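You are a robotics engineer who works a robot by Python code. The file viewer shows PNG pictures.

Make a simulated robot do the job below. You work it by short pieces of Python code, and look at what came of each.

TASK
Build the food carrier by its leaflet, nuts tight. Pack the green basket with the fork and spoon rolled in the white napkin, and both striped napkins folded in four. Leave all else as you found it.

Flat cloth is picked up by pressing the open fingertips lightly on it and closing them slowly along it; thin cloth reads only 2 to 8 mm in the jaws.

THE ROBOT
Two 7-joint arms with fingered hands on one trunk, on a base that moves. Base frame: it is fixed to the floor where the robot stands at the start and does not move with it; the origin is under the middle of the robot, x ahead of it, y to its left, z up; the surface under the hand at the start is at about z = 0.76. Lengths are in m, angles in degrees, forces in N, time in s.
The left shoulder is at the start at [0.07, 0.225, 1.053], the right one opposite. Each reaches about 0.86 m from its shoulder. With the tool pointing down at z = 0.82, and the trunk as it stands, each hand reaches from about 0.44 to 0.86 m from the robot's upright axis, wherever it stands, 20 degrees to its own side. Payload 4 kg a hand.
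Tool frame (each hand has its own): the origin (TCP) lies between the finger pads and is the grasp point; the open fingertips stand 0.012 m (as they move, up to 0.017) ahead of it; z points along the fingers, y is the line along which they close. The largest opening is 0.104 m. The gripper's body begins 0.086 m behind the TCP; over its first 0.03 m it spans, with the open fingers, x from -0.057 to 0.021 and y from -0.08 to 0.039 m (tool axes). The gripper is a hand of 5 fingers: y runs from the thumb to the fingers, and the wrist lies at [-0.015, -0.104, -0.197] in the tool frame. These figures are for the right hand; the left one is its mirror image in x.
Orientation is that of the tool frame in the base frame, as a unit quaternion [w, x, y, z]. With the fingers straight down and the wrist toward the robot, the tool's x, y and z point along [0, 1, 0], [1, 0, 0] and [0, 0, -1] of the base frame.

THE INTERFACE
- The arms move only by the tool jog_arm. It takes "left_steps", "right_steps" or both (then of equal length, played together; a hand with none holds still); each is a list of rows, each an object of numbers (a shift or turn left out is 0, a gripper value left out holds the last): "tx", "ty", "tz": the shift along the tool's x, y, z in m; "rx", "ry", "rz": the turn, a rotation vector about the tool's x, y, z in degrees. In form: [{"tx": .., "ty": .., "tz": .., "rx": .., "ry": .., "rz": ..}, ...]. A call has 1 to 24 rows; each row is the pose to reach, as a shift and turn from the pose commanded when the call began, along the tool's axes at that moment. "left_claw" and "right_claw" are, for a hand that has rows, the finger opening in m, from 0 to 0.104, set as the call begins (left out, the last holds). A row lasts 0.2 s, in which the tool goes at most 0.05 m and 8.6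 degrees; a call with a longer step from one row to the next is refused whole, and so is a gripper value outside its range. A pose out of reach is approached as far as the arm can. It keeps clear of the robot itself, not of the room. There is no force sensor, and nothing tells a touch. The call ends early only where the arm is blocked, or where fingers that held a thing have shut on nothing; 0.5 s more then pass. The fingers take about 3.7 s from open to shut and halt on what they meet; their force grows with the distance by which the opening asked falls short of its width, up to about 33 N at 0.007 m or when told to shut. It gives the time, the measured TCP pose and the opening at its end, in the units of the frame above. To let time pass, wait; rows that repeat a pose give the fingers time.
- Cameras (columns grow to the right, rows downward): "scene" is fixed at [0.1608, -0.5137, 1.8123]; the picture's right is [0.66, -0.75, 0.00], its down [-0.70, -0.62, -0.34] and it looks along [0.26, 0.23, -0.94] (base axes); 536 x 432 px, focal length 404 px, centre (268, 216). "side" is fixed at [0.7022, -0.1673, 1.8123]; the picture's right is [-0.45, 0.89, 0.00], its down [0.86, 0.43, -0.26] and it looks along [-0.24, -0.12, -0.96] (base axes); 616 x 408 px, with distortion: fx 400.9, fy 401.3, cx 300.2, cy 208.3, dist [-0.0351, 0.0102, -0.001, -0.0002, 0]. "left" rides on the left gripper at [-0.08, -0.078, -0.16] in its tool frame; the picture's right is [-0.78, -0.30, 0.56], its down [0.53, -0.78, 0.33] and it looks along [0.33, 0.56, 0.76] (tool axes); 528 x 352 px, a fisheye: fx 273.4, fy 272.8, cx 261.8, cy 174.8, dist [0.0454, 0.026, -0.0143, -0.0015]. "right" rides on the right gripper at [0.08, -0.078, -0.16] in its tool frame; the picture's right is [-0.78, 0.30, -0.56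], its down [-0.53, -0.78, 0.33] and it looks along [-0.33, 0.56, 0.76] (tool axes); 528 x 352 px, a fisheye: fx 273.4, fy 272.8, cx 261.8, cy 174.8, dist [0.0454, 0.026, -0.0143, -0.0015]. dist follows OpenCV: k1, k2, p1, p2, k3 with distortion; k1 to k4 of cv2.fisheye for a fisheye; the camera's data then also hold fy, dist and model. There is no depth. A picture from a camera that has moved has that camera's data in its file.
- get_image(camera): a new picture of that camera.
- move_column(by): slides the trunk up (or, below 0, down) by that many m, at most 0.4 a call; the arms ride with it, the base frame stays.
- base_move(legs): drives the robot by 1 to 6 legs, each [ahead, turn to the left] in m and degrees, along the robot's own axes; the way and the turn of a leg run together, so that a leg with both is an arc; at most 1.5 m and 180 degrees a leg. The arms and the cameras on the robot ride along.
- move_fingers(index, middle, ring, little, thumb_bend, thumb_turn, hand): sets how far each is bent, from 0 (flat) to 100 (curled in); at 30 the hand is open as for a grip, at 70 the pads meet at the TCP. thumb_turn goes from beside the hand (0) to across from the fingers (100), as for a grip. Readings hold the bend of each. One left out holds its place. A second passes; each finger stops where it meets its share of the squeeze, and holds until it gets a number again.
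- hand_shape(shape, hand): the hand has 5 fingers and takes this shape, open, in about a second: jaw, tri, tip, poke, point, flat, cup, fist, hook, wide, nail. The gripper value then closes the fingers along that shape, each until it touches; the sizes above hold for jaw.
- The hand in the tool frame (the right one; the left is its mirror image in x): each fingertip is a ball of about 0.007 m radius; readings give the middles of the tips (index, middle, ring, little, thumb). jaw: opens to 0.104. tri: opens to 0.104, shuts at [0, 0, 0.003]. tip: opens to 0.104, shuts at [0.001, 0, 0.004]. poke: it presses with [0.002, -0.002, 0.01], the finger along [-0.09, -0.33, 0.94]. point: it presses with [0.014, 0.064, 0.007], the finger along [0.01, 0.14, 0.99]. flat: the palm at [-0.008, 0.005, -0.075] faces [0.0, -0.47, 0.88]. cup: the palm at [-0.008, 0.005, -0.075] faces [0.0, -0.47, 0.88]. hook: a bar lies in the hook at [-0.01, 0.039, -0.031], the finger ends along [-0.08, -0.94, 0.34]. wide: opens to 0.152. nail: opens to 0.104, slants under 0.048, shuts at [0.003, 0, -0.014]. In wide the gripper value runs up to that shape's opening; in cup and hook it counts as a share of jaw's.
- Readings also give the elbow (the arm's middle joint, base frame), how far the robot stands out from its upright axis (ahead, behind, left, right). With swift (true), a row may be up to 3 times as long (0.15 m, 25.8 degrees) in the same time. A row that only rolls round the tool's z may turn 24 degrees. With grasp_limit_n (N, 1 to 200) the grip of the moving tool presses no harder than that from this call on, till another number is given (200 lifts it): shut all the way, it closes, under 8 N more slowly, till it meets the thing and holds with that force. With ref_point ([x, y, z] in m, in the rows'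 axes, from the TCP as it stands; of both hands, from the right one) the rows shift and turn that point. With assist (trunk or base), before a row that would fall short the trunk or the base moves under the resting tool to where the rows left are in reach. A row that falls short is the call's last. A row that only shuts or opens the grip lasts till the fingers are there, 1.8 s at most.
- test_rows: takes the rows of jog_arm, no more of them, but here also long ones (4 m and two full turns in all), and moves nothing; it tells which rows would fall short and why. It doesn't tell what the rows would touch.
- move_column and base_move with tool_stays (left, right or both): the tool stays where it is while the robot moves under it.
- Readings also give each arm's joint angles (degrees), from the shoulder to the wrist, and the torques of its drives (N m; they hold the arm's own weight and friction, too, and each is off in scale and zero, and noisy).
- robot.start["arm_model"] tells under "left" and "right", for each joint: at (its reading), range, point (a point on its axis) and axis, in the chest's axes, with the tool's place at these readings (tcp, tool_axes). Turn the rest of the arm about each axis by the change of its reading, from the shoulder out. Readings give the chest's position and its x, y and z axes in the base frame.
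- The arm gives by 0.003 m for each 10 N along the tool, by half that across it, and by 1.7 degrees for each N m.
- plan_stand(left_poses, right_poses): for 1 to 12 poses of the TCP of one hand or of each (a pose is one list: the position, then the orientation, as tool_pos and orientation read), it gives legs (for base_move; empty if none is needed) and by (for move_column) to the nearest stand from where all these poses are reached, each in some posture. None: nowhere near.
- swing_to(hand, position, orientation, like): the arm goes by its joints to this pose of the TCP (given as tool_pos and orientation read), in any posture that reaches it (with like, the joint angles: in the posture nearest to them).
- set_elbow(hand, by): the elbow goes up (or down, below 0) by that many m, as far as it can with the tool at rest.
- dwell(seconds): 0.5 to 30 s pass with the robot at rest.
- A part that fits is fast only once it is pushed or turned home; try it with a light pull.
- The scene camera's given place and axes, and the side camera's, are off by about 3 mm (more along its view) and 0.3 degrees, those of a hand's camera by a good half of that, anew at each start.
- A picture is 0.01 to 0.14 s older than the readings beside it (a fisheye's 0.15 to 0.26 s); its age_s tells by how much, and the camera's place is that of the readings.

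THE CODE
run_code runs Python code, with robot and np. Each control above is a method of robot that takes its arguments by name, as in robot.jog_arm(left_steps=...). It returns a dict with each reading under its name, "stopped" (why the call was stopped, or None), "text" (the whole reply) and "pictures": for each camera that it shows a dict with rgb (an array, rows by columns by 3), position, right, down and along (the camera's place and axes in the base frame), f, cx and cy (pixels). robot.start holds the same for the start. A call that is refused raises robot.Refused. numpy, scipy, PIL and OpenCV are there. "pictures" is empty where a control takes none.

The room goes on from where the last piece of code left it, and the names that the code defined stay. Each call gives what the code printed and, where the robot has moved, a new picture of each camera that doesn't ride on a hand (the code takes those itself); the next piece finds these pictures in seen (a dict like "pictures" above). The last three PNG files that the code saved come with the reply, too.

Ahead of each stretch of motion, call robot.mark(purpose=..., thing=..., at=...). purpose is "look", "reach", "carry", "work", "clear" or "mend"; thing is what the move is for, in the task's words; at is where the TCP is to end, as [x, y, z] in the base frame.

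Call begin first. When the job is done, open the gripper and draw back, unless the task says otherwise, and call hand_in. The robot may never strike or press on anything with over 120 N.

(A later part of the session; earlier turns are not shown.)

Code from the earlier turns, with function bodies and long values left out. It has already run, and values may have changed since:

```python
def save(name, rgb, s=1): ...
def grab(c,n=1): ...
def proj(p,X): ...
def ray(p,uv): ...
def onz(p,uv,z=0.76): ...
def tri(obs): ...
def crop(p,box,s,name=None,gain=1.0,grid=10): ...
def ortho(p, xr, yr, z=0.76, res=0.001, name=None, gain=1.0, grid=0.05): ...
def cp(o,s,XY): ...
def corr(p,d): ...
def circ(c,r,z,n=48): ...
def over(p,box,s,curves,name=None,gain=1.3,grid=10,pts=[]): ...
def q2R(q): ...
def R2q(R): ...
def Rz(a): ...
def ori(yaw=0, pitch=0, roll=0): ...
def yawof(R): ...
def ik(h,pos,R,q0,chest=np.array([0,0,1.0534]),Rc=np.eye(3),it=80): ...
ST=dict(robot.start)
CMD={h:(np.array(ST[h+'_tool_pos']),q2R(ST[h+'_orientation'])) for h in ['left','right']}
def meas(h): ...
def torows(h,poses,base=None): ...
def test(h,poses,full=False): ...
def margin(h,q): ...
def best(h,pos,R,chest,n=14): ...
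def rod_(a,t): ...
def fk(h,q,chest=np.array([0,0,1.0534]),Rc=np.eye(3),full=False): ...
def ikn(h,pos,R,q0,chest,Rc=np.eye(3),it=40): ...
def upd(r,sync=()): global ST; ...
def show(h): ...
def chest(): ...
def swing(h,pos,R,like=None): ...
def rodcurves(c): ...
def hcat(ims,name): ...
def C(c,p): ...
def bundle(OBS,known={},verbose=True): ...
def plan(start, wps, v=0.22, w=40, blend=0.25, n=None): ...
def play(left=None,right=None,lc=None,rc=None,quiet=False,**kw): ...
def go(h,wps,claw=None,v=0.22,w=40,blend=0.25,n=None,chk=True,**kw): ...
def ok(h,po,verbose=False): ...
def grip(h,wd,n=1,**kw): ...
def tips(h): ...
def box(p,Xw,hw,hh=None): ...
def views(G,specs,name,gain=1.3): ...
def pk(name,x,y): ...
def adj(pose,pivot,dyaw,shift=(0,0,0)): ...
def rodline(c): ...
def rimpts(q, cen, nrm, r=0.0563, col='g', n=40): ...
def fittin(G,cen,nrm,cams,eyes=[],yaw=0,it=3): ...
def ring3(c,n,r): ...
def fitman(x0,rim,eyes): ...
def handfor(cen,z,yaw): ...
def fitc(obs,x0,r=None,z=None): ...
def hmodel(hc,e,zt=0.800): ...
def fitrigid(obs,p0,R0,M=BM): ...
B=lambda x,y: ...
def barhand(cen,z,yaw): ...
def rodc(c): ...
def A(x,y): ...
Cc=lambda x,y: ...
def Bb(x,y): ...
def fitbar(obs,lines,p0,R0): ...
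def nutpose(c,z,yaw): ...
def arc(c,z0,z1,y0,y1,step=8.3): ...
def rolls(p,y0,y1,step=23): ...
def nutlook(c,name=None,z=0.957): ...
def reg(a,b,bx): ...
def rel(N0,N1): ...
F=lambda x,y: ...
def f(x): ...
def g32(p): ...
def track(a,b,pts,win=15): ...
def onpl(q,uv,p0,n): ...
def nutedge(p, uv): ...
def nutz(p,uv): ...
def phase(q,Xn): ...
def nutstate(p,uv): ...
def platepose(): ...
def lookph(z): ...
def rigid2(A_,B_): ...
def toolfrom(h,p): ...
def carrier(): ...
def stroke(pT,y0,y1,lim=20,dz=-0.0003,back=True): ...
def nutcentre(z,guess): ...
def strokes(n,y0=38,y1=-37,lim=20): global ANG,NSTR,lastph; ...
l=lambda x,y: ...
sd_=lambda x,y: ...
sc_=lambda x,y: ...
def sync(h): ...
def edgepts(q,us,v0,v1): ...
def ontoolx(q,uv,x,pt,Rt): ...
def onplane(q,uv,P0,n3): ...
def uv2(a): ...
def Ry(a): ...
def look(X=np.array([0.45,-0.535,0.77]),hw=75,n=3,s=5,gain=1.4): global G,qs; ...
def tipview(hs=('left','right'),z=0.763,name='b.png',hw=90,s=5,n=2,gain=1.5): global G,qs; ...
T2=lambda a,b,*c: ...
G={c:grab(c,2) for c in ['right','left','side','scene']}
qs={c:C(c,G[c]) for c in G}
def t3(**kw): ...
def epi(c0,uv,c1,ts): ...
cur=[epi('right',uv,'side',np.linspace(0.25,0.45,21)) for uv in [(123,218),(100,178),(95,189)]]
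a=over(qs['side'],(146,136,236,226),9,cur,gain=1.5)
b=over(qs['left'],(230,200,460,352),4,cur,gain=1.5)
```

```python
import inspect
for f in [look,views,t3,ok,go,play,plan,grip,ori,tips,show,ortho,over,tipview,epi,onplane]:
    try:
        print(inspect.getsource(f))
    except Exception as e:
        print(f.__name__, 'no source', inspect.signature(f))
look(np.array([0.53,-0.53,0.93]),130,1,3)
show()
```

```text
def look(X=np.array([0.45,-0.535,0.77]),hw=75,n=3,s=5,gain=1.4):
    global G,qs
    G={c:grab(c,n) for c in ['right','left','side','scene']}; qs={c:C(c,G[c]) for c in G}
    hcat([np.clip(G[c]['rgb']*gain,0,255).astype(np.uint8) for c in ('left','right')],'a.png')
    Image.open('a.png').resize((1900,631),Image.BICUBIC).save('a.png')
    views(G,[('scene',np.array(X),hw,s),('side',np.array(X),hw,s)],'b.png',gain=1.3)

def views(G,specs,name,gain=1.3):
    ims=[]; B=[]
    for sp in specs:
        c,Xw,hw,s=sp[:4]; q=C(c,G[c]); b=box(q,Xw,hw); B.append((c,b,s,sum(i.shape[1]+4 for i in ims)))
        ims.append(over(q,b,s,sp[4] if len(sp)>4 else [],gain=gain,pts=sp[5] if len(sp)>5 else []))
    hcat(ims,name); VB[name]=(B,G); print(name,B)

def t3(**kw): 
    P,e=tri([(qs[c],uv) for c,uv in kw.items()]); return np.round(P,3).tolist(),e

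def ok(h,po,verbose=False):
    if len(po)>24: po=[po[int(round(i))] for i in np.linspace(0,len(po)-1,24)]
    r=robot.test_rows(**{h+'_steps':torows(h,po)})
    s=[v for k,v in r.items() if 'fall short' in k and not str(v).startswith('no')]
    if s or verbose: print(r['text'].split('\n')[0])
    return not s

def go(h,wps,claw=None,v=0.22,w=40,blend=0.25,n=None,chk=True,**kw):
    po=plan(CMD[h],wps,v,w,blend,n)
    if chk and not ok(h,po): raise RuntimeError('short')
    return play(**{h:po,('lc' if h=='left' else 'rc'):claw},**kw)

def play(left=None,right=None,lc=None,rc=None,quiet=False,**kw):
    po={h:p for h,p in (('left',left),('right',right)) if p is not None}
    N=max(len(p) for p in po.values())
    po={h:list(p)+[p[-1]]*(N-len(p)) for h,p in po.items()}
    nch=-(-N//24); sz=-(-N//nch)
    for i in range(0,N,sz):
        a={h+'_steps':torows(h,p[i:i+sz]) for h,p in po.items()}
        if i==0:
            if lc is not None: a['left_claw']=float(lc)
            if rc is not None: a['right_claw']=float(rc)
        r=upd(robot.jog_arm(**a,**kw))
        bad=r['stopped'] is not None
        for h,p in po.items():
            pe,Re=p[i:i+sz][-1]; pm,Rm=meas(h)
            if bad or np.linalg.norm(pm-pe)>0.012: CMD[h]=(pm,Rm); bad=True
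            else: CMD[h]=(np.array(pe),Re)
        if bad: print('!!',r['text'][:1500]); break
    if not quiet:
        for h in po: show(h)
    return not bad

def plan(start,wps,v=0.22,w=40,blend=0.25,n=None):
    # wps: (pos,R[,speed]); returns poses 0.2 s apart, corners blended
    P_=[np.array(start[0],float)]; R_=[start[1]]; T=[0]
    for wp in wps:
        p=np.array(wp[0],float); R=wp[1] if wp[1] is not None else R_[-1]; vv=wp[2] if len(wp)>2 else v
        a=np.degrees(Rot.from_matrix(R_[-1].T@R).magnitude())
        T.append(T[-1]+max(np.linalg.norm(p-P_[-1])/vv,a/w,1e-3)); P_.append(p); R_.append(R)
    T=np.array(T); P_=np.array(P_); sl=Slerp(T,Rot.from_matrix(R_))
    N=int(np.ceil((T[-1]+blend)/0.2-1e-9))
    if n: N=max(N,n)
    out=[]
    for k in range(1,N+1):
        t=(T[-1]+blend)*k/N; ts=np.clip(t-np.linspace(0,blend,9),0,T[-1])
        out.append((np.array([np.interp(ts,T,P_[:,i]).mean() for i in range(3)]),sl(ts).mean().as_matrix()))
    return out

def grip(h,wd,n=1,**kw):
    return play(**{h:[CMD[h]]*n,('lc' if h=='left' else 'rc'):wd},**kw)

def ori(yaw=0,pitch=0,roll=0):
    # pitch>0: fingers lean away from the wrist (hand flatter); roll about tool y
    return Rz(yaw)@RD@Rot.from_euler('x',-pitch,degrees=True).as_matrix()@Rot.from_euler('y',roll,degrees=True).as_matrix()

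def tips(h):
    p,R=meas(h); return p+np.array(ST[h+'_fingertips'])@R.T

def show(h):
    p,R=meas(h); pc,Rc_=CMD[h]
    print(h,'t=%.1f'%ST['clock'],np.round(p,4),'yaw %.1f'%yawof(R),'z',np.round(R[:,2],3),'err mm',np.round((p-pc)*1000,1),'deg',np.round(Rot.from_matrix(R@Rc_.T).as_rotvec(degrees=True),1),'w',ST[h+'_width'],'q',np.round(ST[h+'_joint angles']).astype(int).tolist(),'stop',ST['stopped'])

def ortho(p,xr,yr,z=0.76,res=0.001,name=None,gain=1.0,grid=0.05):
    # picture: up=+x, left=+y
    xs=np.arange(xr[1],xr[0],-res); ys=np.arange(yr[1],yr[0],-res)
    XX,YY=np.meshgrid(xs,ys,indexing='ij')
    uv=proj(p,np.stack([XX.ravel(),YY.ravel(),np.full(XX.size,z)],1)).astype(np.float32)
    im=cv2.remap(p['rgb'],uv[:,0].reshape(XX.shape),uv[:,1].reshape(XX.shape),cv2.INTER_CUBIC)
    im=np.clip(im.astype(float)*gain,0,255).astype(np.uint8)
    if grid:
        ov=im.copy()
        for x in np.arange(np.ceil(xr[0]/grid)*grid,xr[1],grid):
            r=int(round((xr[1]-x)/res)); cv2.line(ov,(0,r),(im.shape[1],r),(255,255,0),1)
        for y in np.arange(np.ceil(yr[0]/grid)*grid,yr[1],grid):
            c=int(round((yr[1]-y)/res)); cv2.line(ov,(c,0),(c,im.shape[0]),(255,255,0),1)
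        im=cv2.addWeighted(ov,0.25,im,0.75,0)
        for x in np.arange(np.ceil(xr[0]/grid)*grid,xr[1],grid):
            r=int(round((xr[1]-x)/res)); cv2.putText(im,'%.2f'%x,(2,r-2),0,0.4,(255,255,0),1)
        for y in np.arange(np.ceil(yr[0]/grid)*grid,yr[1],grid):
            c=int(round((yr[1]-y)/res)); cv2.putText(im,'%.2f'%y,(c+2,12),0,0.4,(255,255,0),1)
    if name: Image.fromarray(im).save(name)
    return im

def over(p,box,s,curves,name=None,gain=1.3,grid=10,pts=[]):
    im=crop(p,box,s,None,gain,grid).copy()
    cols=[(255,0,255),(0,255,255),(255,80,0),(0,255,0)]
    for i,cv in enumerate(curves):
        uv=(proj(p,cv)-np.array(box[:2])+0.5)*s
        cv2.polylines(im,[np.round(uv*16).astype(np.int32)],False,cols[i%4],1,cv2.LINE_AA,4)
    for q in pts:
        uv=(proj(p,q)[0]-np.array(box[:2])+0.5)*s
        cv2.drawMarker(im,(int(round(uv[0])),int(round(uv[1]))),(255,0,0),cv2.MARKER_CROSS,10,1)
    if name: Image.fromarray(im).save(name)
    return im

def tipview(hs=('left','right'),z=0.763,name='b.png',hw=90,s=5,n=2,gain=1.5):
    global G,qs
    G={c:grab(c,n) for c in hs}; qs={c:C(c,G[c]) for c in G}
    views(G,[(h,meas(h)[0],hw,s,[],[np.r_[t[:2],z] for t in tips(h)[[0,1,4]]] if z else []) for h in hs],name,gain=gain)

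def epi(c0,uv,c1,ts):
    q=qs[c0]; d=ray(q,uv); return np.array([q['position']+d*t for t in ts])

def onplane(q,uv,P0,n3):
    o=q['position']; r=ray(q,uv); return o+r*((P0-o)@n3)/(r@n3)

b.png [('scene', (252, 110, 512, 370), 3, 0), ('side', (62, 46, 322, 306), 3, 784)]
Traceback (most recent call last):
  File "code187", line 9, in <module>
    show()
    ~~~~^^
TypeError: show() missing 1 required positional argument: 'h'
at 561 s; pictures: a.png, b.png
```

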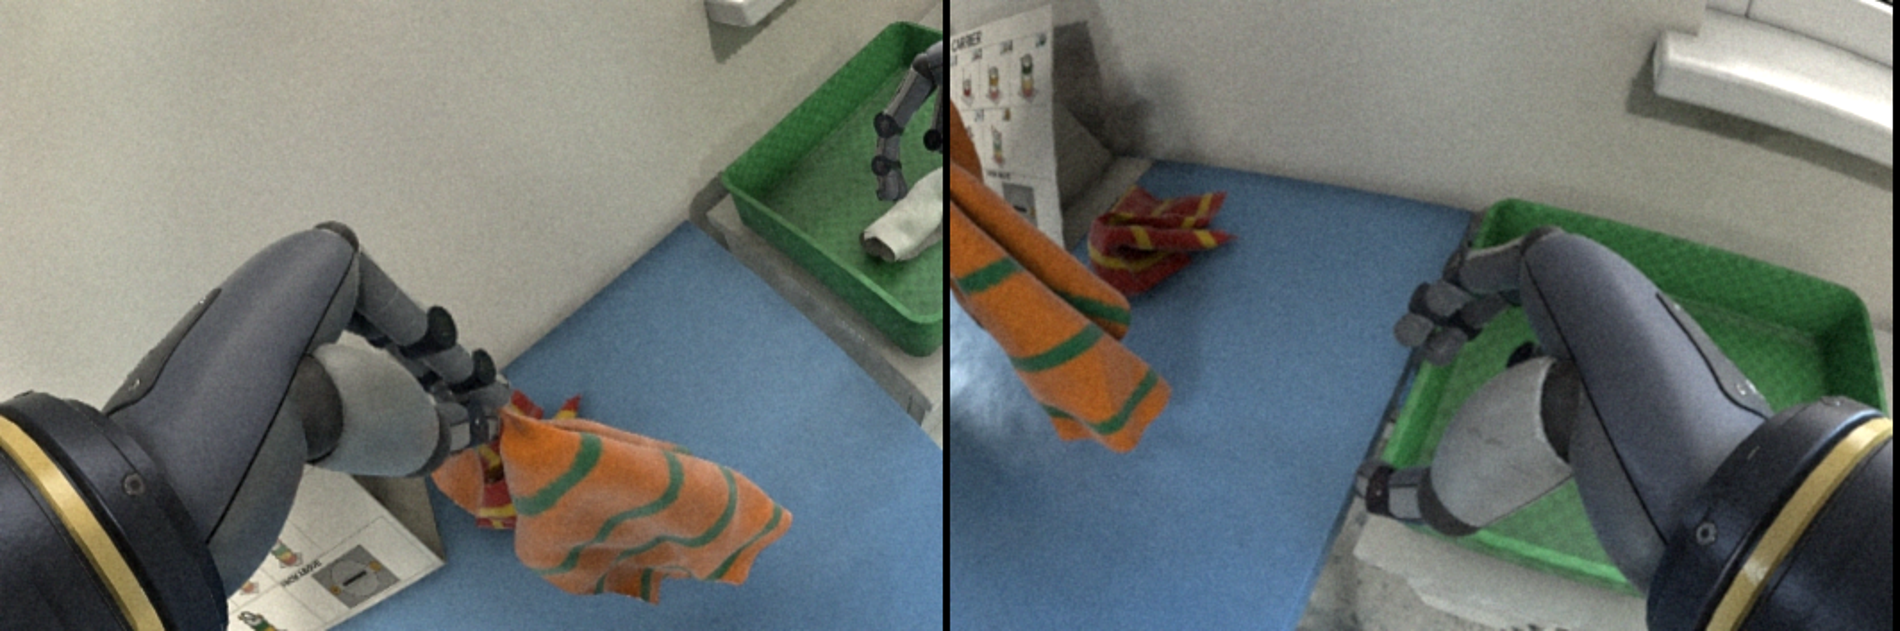

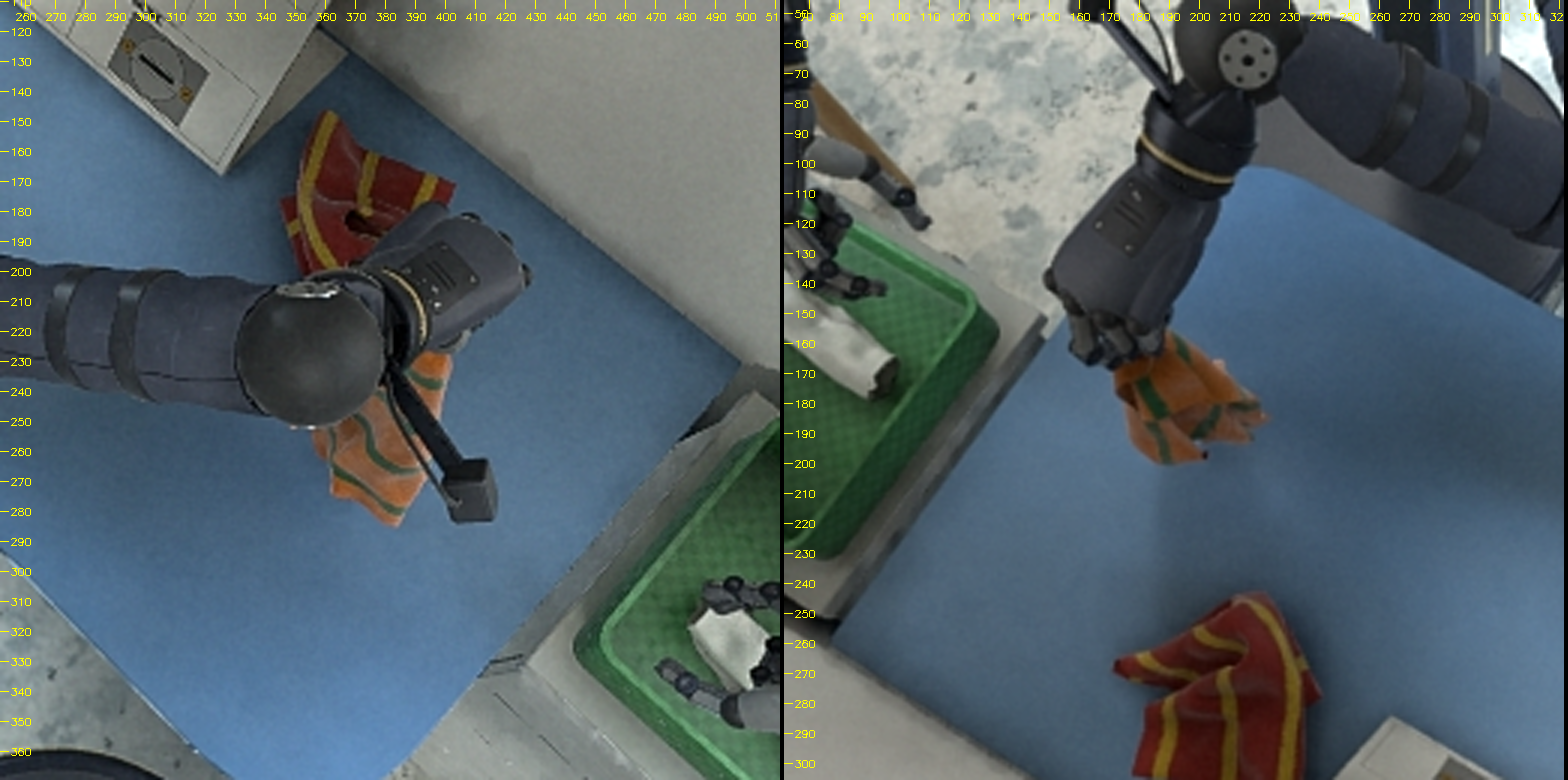

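```python
yw=108
pl=plan(CMD['left'],[([0.55,-0.53,1.10],ori(yw/2,-8)),([0.56,-0.53,1.12],ori(yw,-20))],w=38)
pr=plan(CMD['right'],[([0.47,-0.75,0.93],ori(-30,0,55)),([0.44,-0.66,0.90],ori(-60,0,70))],w=30,n=len(pl))
print(len(pl),len(pr),ok('left',pl),ok('right',pr))
if ok('left',pl) and ok('right',pr):
    robot.mark(purpose='reach',thing='corner of the orange striped napkin',at=[0.44,-0.66,0.90])
    play(left=pl,right=pr,rc=0.05)
    print(ST['left_elbow'] if 'left_elbow' in ST else [k for k in ST if 'elbow' in k])
    look(np.array([0.53,-0.58,0.93]),130,2,3)
```

```text
18 18 True True
left t=564.7 [ 0.5598 -0.5297  1.12  ] yaw 108.0 z [ 0.104 -0.328 -0.939] err mm [-0.2  0.3  0. ] deg [-0.2  0.1 -0. ] w 0.0 q [120, 30, -108, 77, 109, -109, 156] stop None
right t=564.7 [ 0.4391 -0.6597  0.9003] yaw -59.8 z [ 0.811  0.473 -0.345] err mm [-0.9  0.3  0.3] deg [0.  0.3 0.2] w 0.0494 q [16, 7, -70, 114, -53, -87, 144] stop None
[0.339, -0.342, 1.314]
b.png [('scene', (270, 125, 530, 385), 3, 0), ('side', (44, 37, 304, 297), 3, 784)]
at 566 s; pictures: scene, side, a.png, b.png
```

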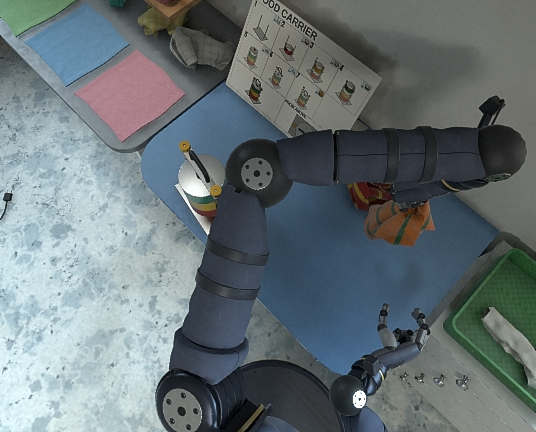

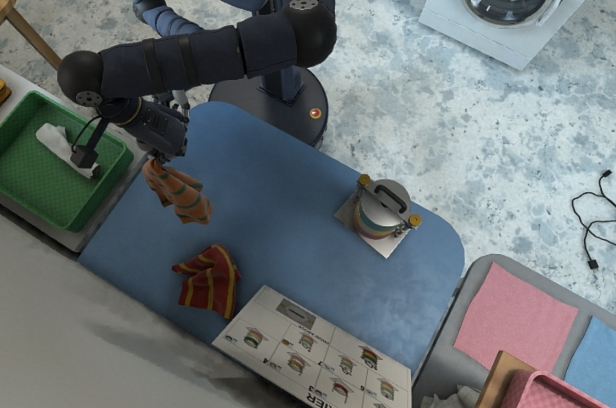

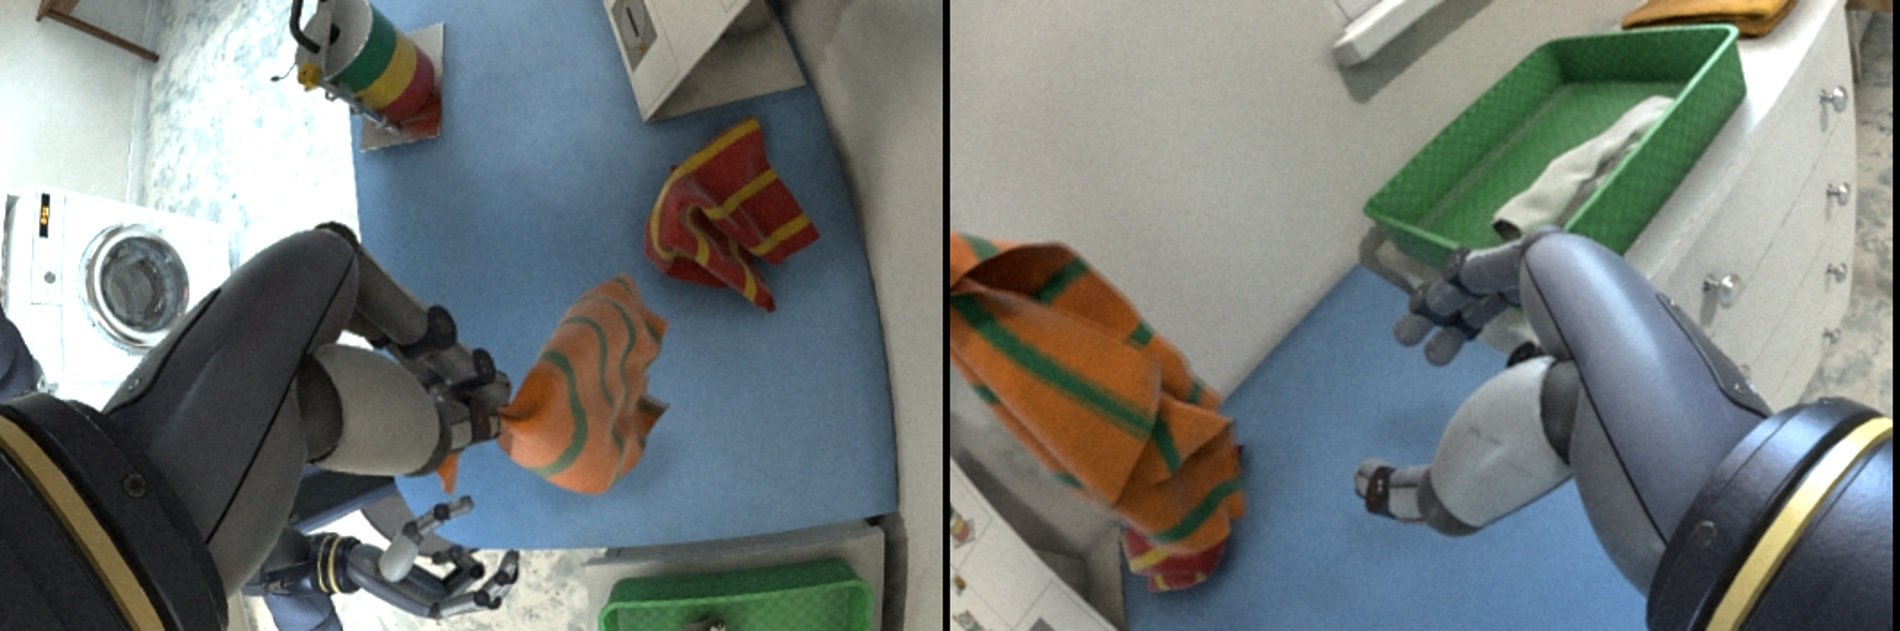

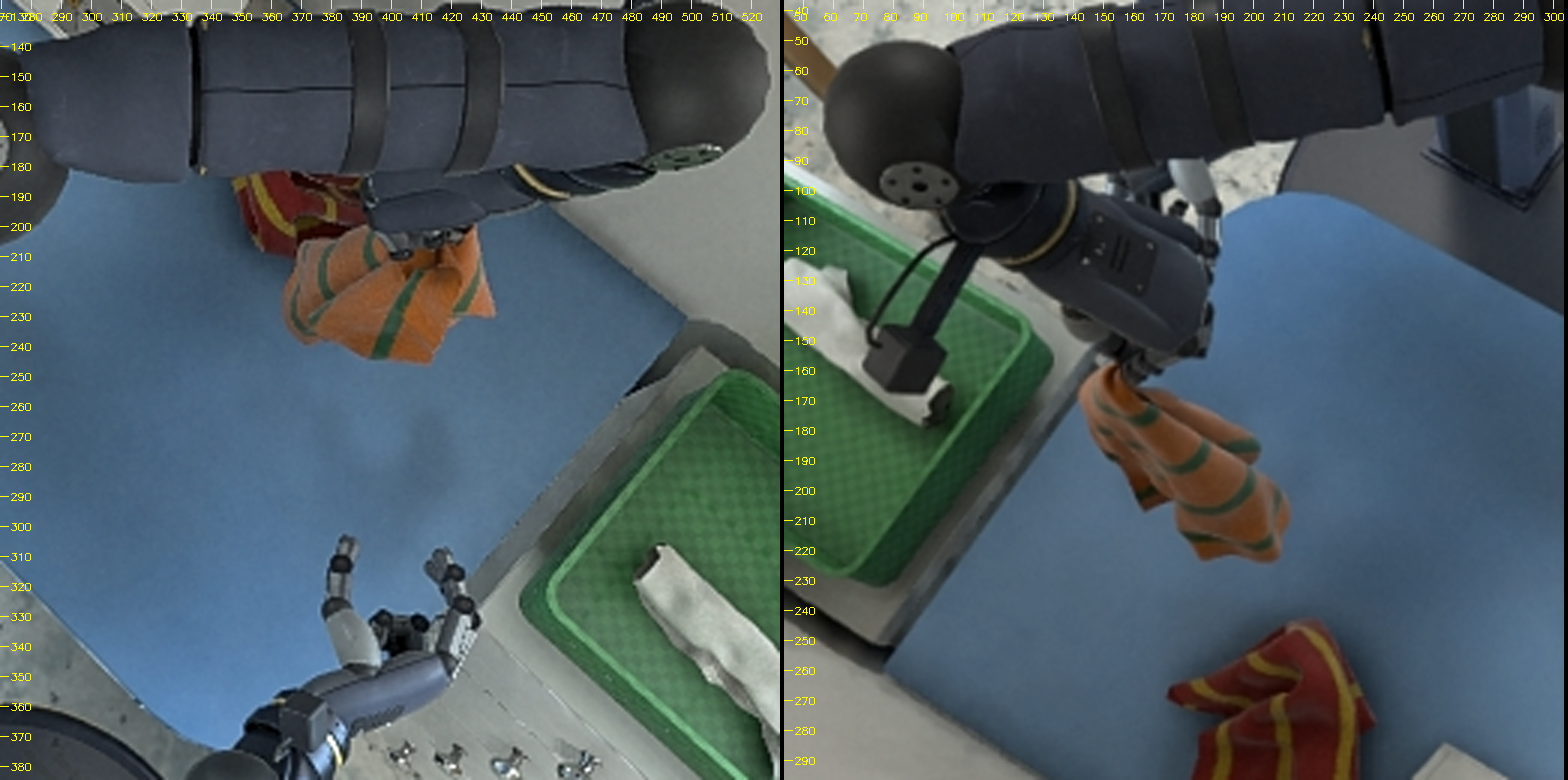

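```python
look(np.array([0.53,-0.58,0.93]),130,4,3)
hcat([crop(qs['right'],(0,110,200,352),4,None,1.8,10),crop(qs['scene'],(350,185,450,260),9,None,1.4,10)],'a.png')
hcat([crop(qs['left'],(220,130,400,300),5,None,1.5,10),crop(qs['side'],(130,145,225,235),9,None,1.6,10)],'b.png')
```

```text
b.png [('scene', (270, 125, 530, 385), 3, 0), ('side', (44, 37, 304, 297), 3, 784)]
at 566 s; pictures: a.png, b.png
```

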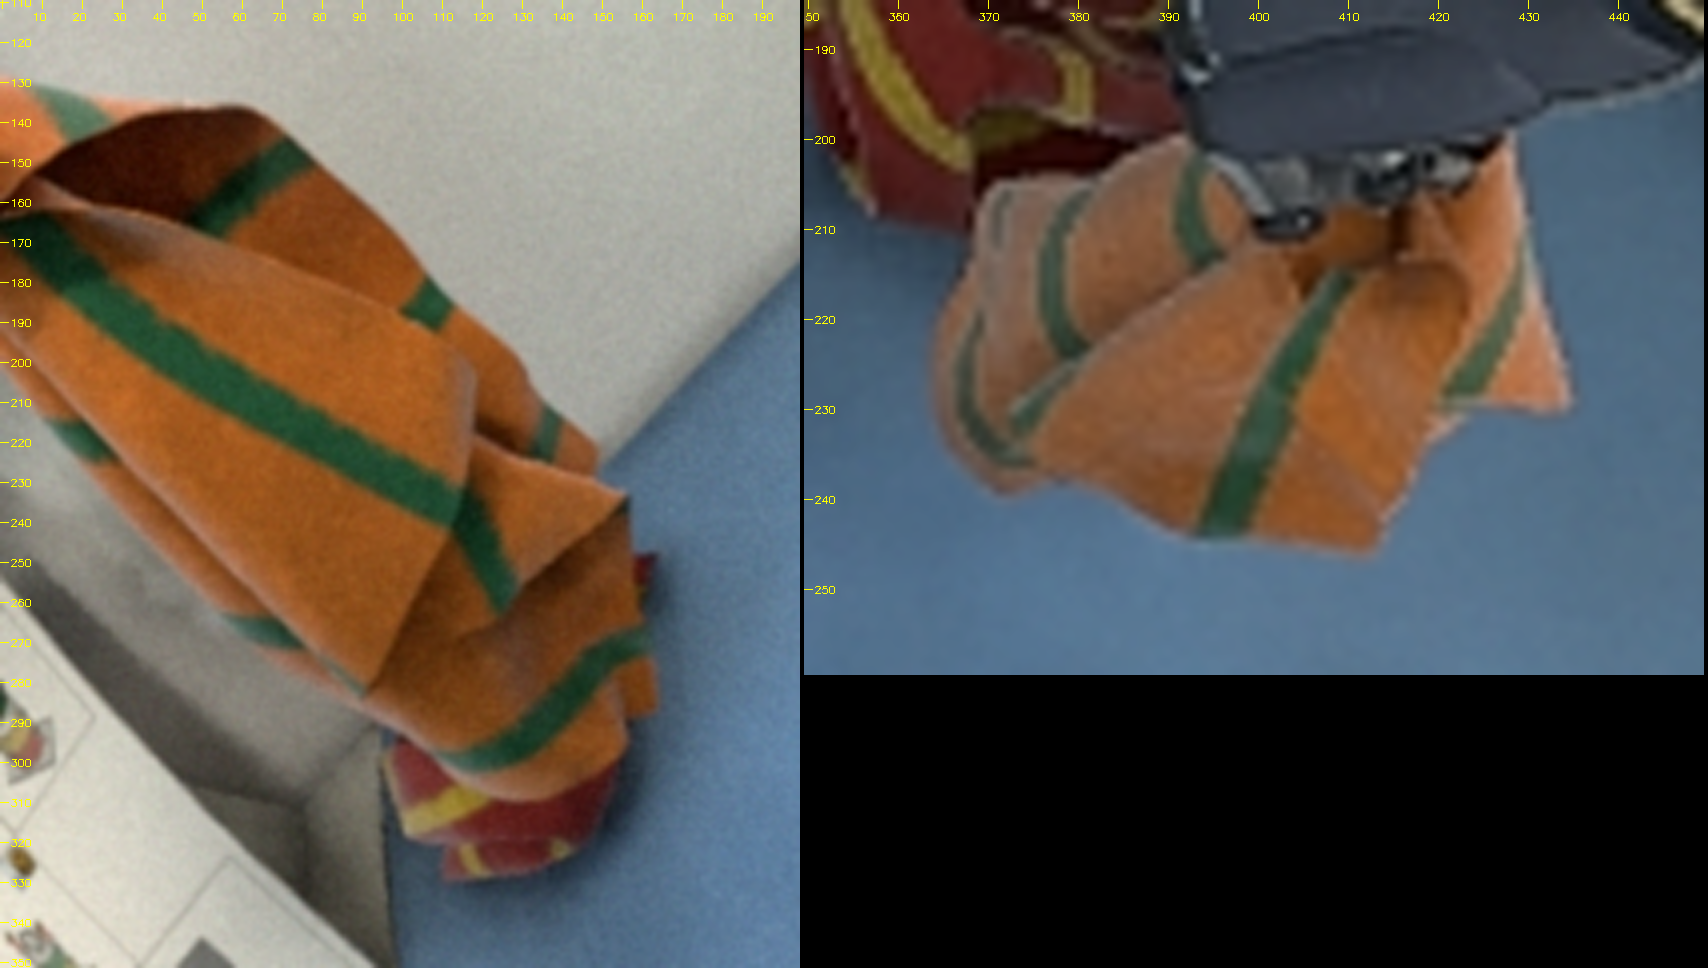

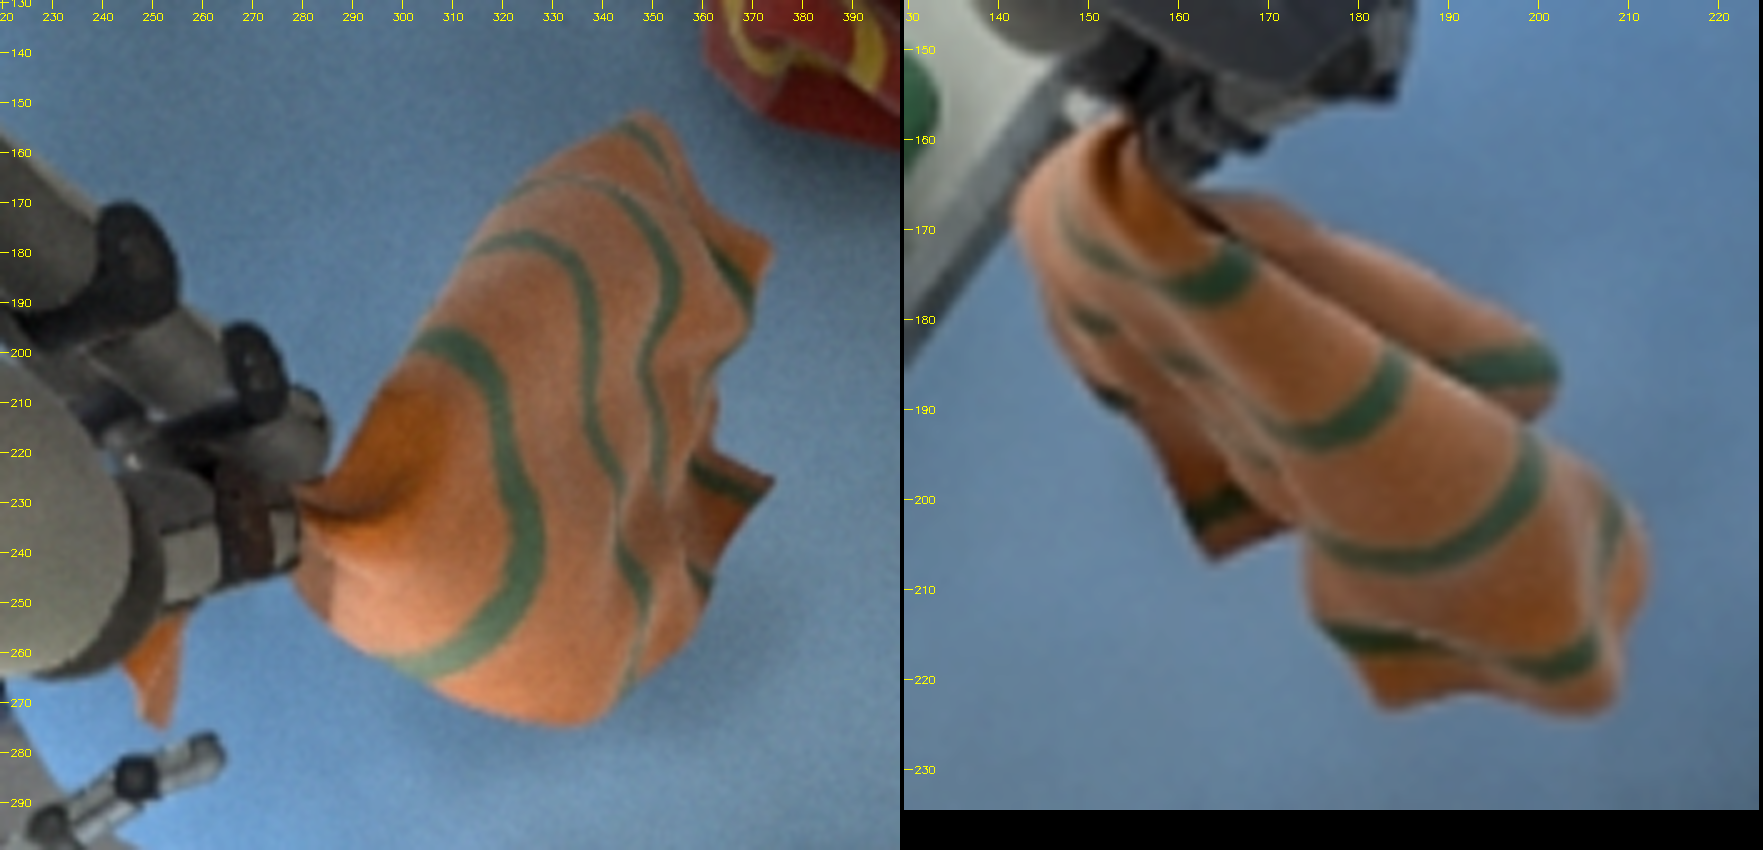

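```python
print('S?',t3(right=(118,200),scene=(413,246)), t3(right=(118,200),scene=(413,246),left=(251,275)))
print('stripe end',t3(right=(113,238),scene=(395,244)))
print('fold bottom',t3(right=(92,282),scene=(376,238)))
print('Q?',t3(right=(156,233),scene=(435,230)),t3(left=(375,226),side=(164,206)),t3(right=(156,233),left=(375,226),side=(164,206)))
print('other',t3(right=(149,222),scene=(435,230)), t3(right=(149,222),left=(375,226),side=(164,206)), t3(left=(375,226),side=(164,206),scene=(435,230)))
print('R?',t3(left=(374,179),side=(184,223)),t3(left=(374,179),side=(184,223),right=(163,287)))
print('top',t3(right=(8,155),scene=(423,216)), t3(right=(62,137),left=(335,275)), t3(right=(62,137),left=(335,275),side=(142,168)))
print(meas('left'))
```

```text
S? ([0.558, -0.589, 0.947], [0.55, 0.26]) ([0.499, -0.594, 0.995], [40.28, 16.99, 23.54])
stripe end ([0.543, -0.558, 0.931], [0.16, 0.07])
fold bottom ([0.526, -0.515, 0.927], [2.15, 0.94])
Q? ([0.653, -0.588, 0.856], [21.14, 13.23]) ([0.618, -0.58, 0.865], [1.35, 0.86]) ([0.616, -0.576, 0.864], [6.28, 3.47, 1.59])
other ([0.648, -0.591, 0.874], [17.52, 10.8]) ([0.618, -0.576, 0.877], [1.2, 2.28, 0.91]) ([0.626, -0.582, 0.911], [6.15, 9.58, 13.69])
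R? ([0.633, -0.51, 0.876], [1.16, 0.74]) ([0.624, -0.516, 0.801], [6.7, 7.97, 11.04])
top ([0.57, -0.555, 1.057], [4.78, 2.34]) ([0.579, -0.598, 1.027], [2.01, 1.88]) ([0.58, -0.597, 1.026], [0.98, 3.1, 1.26])
(array([ 0.5598, -0.5297,  1.12  ]), array([[-0.9513, -0.2904,  0.1038],
       [-0.3084,  0.8928, -0.3283],
       [ 0.0027, -0.3443, -0.9389]]))
at 566 s; pictures: none, as the robot has not moved
```

```python
def match(c0,uv,c1,poly):
    # 3D point on the ray of c0 whose picture in c1 lies on the polyline
    poly=np.array(poly,float); best=None
    for a,b in zip(poly[:-1],poly[1:]):
        for t in np.linspace(0,1,60):
            P,e=tri([(qs[c0],uv),(qs[c1],a+(b-a)*t)])
            if best is None or sum(e)<best[0]: best=(sum(e),P,a+(b-a)*t)
    return np.round(best[1],4),round(best[0],2),np.round(best[2],1)
stripe_sc=[(395.5,244),(399,233),(404,223),(409.5,215)]
for uv in [(112,237),(80,218),(45,196),(12,172)]: print(uv,match('right',uv,'scene',stripe_sc))
edge_sc=[(413,246),(416,239),(419,231),(423,222),(423,216)]
for uv in [(117,200),(100,189),(60,173),(25,162)]: print(uv,match('right',uv,'scene',edge_sc))
print('P',t3(right=(62,137),scene=(435,230)),t3(right=(62,137),scene=(435,230),left=(335,275)))
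S=np.array([0.558,-0.589,0.947])
print(proj(qs['left'],S),proj(qs['side'],S))
print(t3(left=(251,275),scene=(413,246)),t3(left=(251,275),scene=(423,216)),t3(left=(251,275),right=(8,155)))
```

```text
(112, 237) (array([ 0.5425, -0.5583,  0.9326]), 0.11, array([395.5, 244. ]))
(80, 218) (array([ 0.5698, -0.5453,  0.9624]), 0.01, array([401.7, 227.6]))
(45, 196) (array([ 0.5738, -0.5406,  1.0037]), 0.02, array([407. , 218.7]))
(12, 172) (array([ 0.5647, -0.5405,  1.0428]), 3.36, array([409.5, 215. ]))
(117, 200) (array([ 0.5571, -0.5885,  0.9484]), 1.11, array([413., 246.]))
(100, 189) (array([ 0.5683, -0.5833,  0.9658]), 0.0, array([416.2, 238.5]))
(60, 173) (array([ 0.529 , -0.5833,  1.01  ]), 0.97, array([413., 246.]))
(25, 162) (array([ 0.5152, -0.5788,  1.038 ]), 5.17, array([413., 246.]))
P ([0.579, -0.597, 1.027], [0.21, 0.11]) ([0.579, -0.598, 1.027], [1.48, 0.53, 2.38])
[[327.8349 250.6679]] [[162.1262 173.128 ]]
([0.505, -0.58, 1.062], [0.71, 0.39]) ([0.539, -0.561, 1.12], [7.25, 3.16]) ([0.497, -0.581, 1.049], [2.62, 4.06])
at 566 s; pictures: none, as the robot has not moved
```

```python
Q1=dict(qs)
robot.mark(purpose='reach',thing='corner of the orange striped napkin',at=[0.52,-0.685,0.945])
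go('right',[([0.475,-0.685,0.92],ori(-35,0,70)),([0.52,-0.685,0.945],ori(-10,0,70))],claw=0.035,w=35)
look(np.array([0.53,-0.58,0.93]),130,4,3)
hcat([crop(Q1['right'],(0,110,200,352),4,None,1.8,10),crop(qs['right'],(20,40,280,352),3,None,1.8,10)],'b.png')
```

```text
right t=569.3 [ 0.519  -0.6843  0.9448] yaw -10.1 z [ 0.166  0.924 -0.344] err mm [-1.   0.7 -0.2] deg [-0.1 -0.1 -0.1] w 0.0343 q [48, 38, -72, 111, 10, -27, 127] stop None
b.png [('scene', (270, 125, 530, 385), 3, 0), ('side', (44, 37, 304, 297), 3, 784)]
at 569 s; pictures: scene, side, a.png, b.png
```

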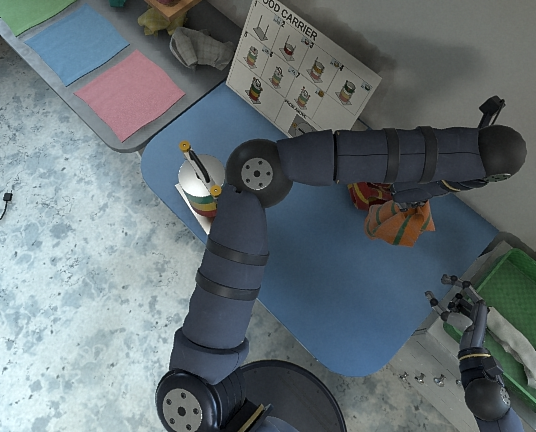

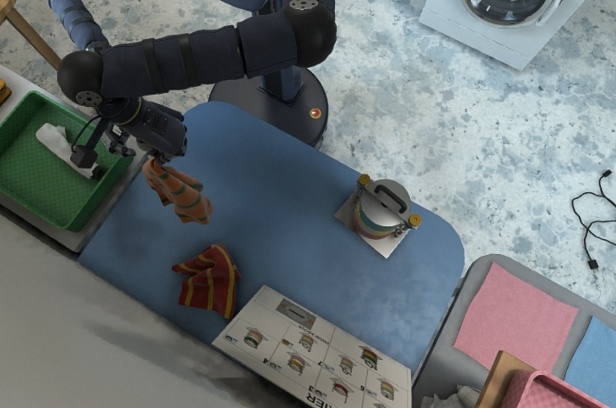

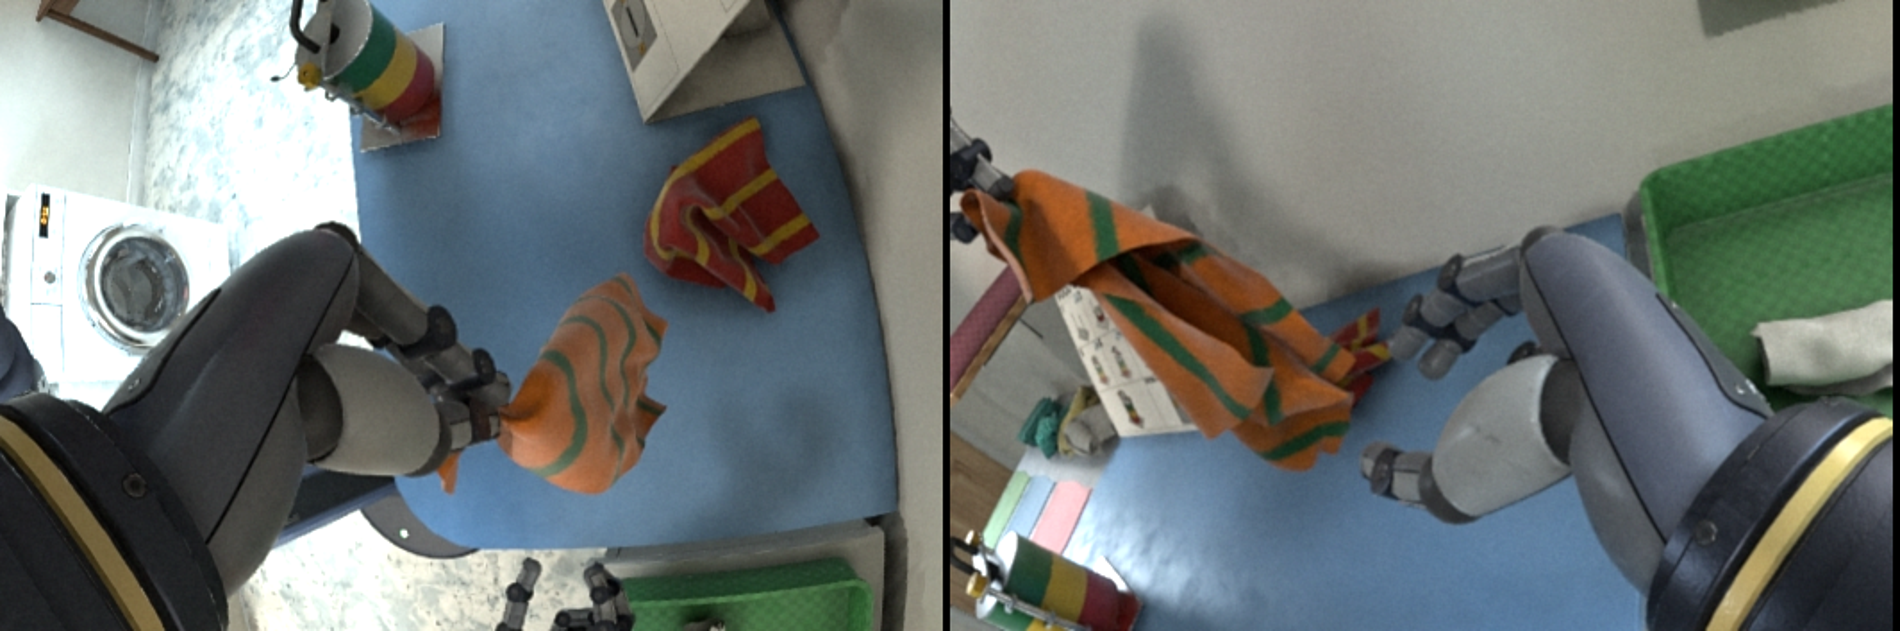

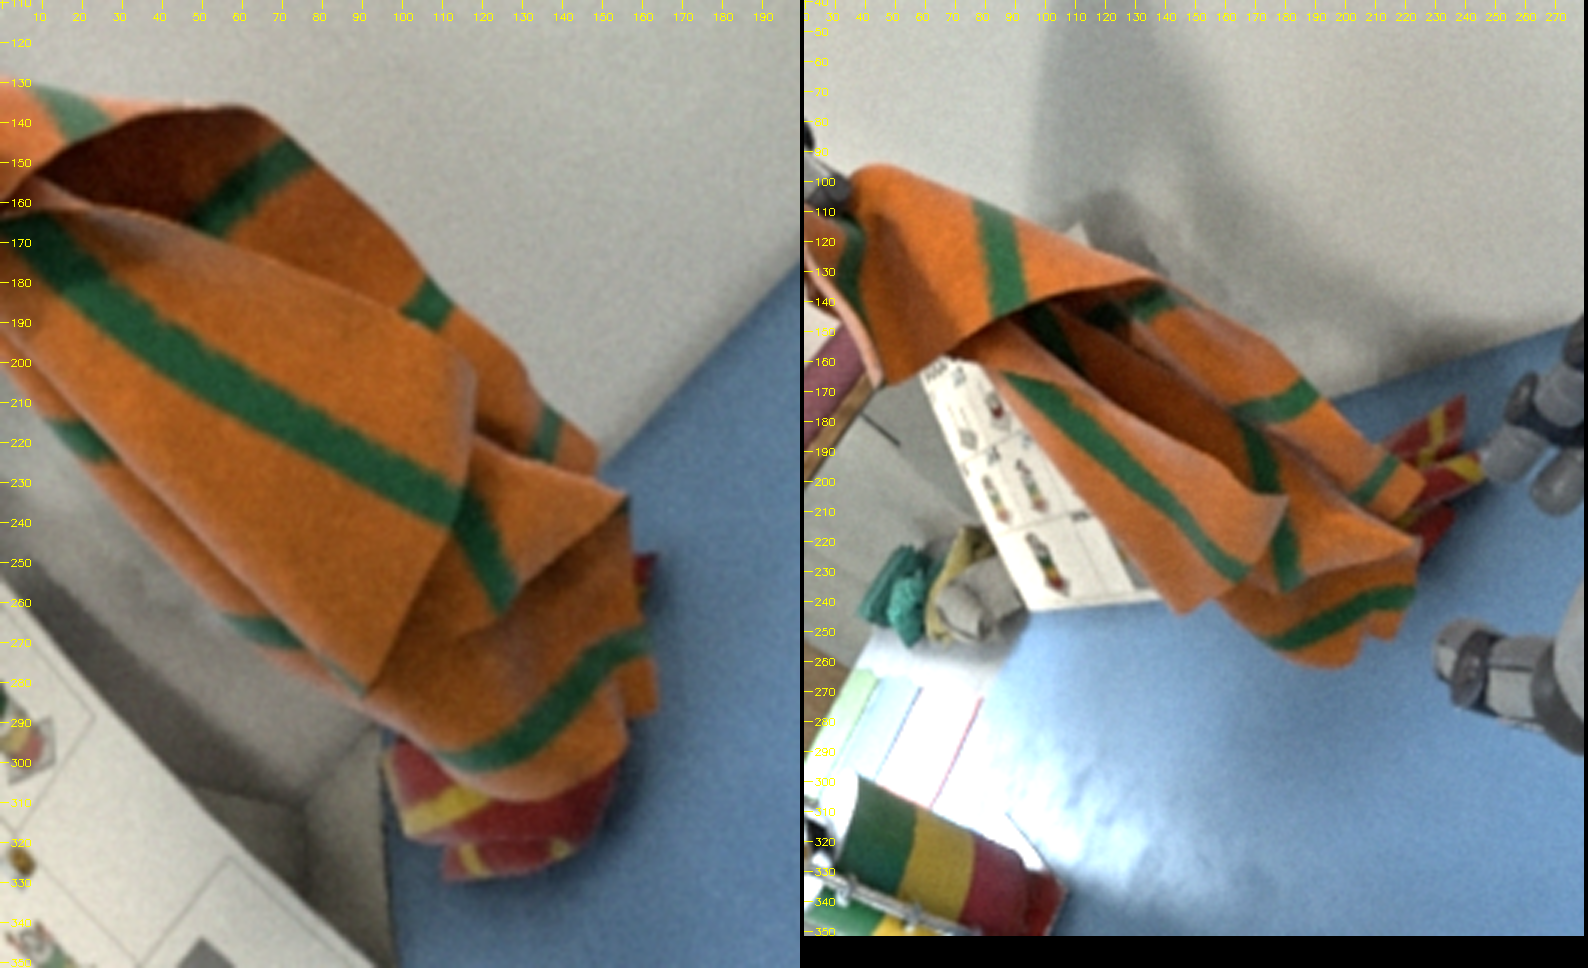

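```python
def t2(a,b): 
    P,e=tri([(Q1['right'],a),(qs['right'],b)]); return np.round(P,4),e
for nm,a,b in [('S',(118,200),(180,205)),('str1',(113,237),(165,232)),('fold',(92,282),(146,244)),('Q',(149,222),(226,200)),('str5',(138,213),(215,193)),('str4',(110,181),(188,169)),('z',(156,233),(224,219)),('str3b',(127,260),(181,235)),('R',(163,287),(217,252))]:
    print(nm,t2(a,b))
print('P',t3(right=(45,168),left=(251,275),scene=(413,246)))
qs['r1']=Q1['right']
st2=[(165,231),(150,215),(130,192),(110,175),(90,166)]
for uv in [(100,229),(80,217),(45,196),(20,176)]: print(uv,match('r1',uv,'right',st2))
e2=[(180,205),(168,204),(155,192),(130,179),(105,163),(88,148)]
for uv in [(110,195),(100,189),(80,180),(60,173),(30,163)]: print(uv,match('r1',uv,'right',e2))
crop(qs['right'],(120,160,240,270),10,'a.png',1.8,10);
```

```text
S (array([ 0.5561, -0.5886,  0.948 ]), [0.28, 0.28])
str1 (array([ 0.5363, -0.5608,  0.9351]), [0.98, 0.9])
fold (array([ 0.5351, -0.5073,  0.9223]), [0.55, 0.47])
Q (array([ 0.6156, -0.5747,  0.8787]), [0.15, 0.15])
str5 (array([ 0.6096, -0.5771,  0.9011]), [0.35, 0.35])
str4 (array([ 0.5969, -0.5899,  0.9567]), [0.28, 0.29])
z (array([ 0.5896, -0.575 ,  0.8739]), [0.12, 0.12])
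str3b (array([ 0.5564, -0.5388,  0.8986]), [1.76, 1.59])
R (array([ 0.5759, -0.5227,  0.8219]), [0.32, 0.29])
P ([0.506, -0.58, 1.066], [2.34, 1.52, 1.22])
(100, 229) (array([ 0.5406, -0.559 ,  0.9477]), 0.17, array([157.4, 222.9]))
(80, 217) (array([ 0.5477, -0.5548,  0.9683]), 0.14, array([142.9, 206.8]))
(45, 196) (array([ 0.5565, -0.5477,  1.0052]), 0.2, array([115.8, 179.9]))
(20, 176) (array([ 0.5483, -0.5513,  1.0347]), 0.02, array([ 90.3, 166.2]))
(110, 195) (array([ 0.5492, -0.5895,  0.9592]), 0.02, array([170.4, 204.2]))
(100, 189) (array([ 0.5492, -0.5882,  0.9703]), 0.08, array([161.2, 197.7]))
(80, 180) (array([ 0.55  , -0.583 ,  0.9899]), 0.08, array([143.1, 185.8]))
(60, 173) (array([ 0.5497, -0.5764,  1.0082]), 0.22, array([124.5, 175.5]))
(30, 163) (array([ 0.5535, -0.5647,  1.0345]), 0.12, array([ 99.2, 157.9]))
at 569 s; pictures: a.png
```

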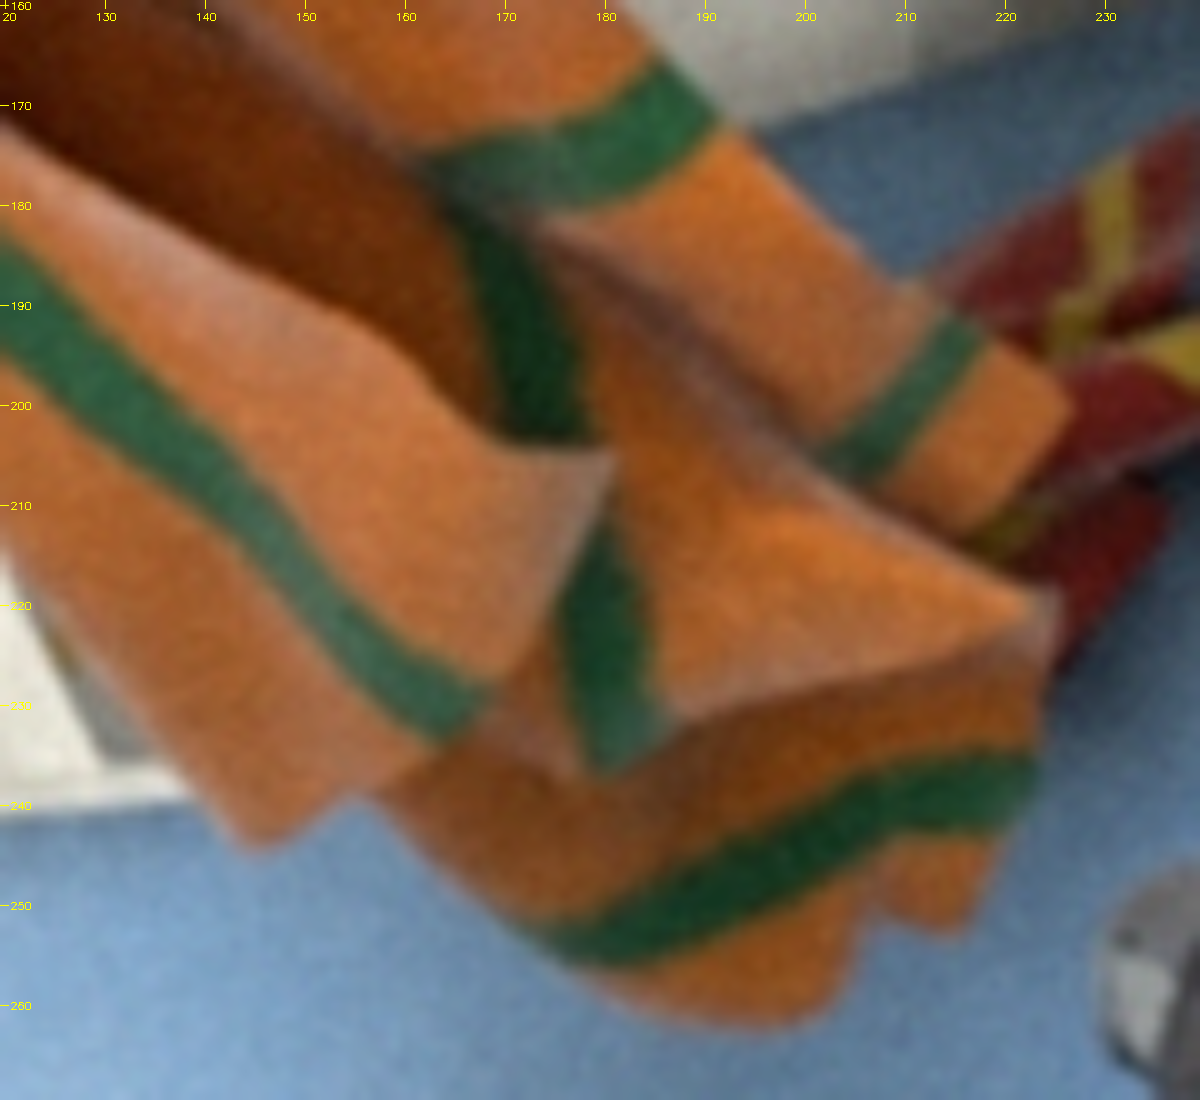

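```python
Rg=ori(10,0,70); Pg=np.array([0.545,-0.572,0.962])
robot.mark(purpose='reach',thing='corner of the orange striped napkin',at=Pg.tolist())
go('right',[(Pg-0.05*Rg[:,2],Rg),(Pg,Rg,0.09)],claw=0.028,w=35)
look(Pg,80,3,5)
views(G,[('right',Pg,90,5),('left',Pg,90,5)],'b.png',gain=1.7)
```

```text
right t=571.2 [ 0.544  -0.5717  0.962 ] yaw 9.8 z [-0.161  0.927 -0.339] err mm [-1.   0.3  0. ] deg [ 0.2  0.1 -0.2] w 0.027 q [75, 21, -96, 88, 37, -4, 118] stop None
b.png [('scene', (325, 163, 485, 323), 5, 0), ('side', (89, 89, 249, 249), 5, 804)]
b.png [('right', (166, 132, 346, 312), 5, 0), ('left', (223, 152, 403, 332), 5, 904)]
at 572 s; pictures: scene, side, a.png, b.png
```

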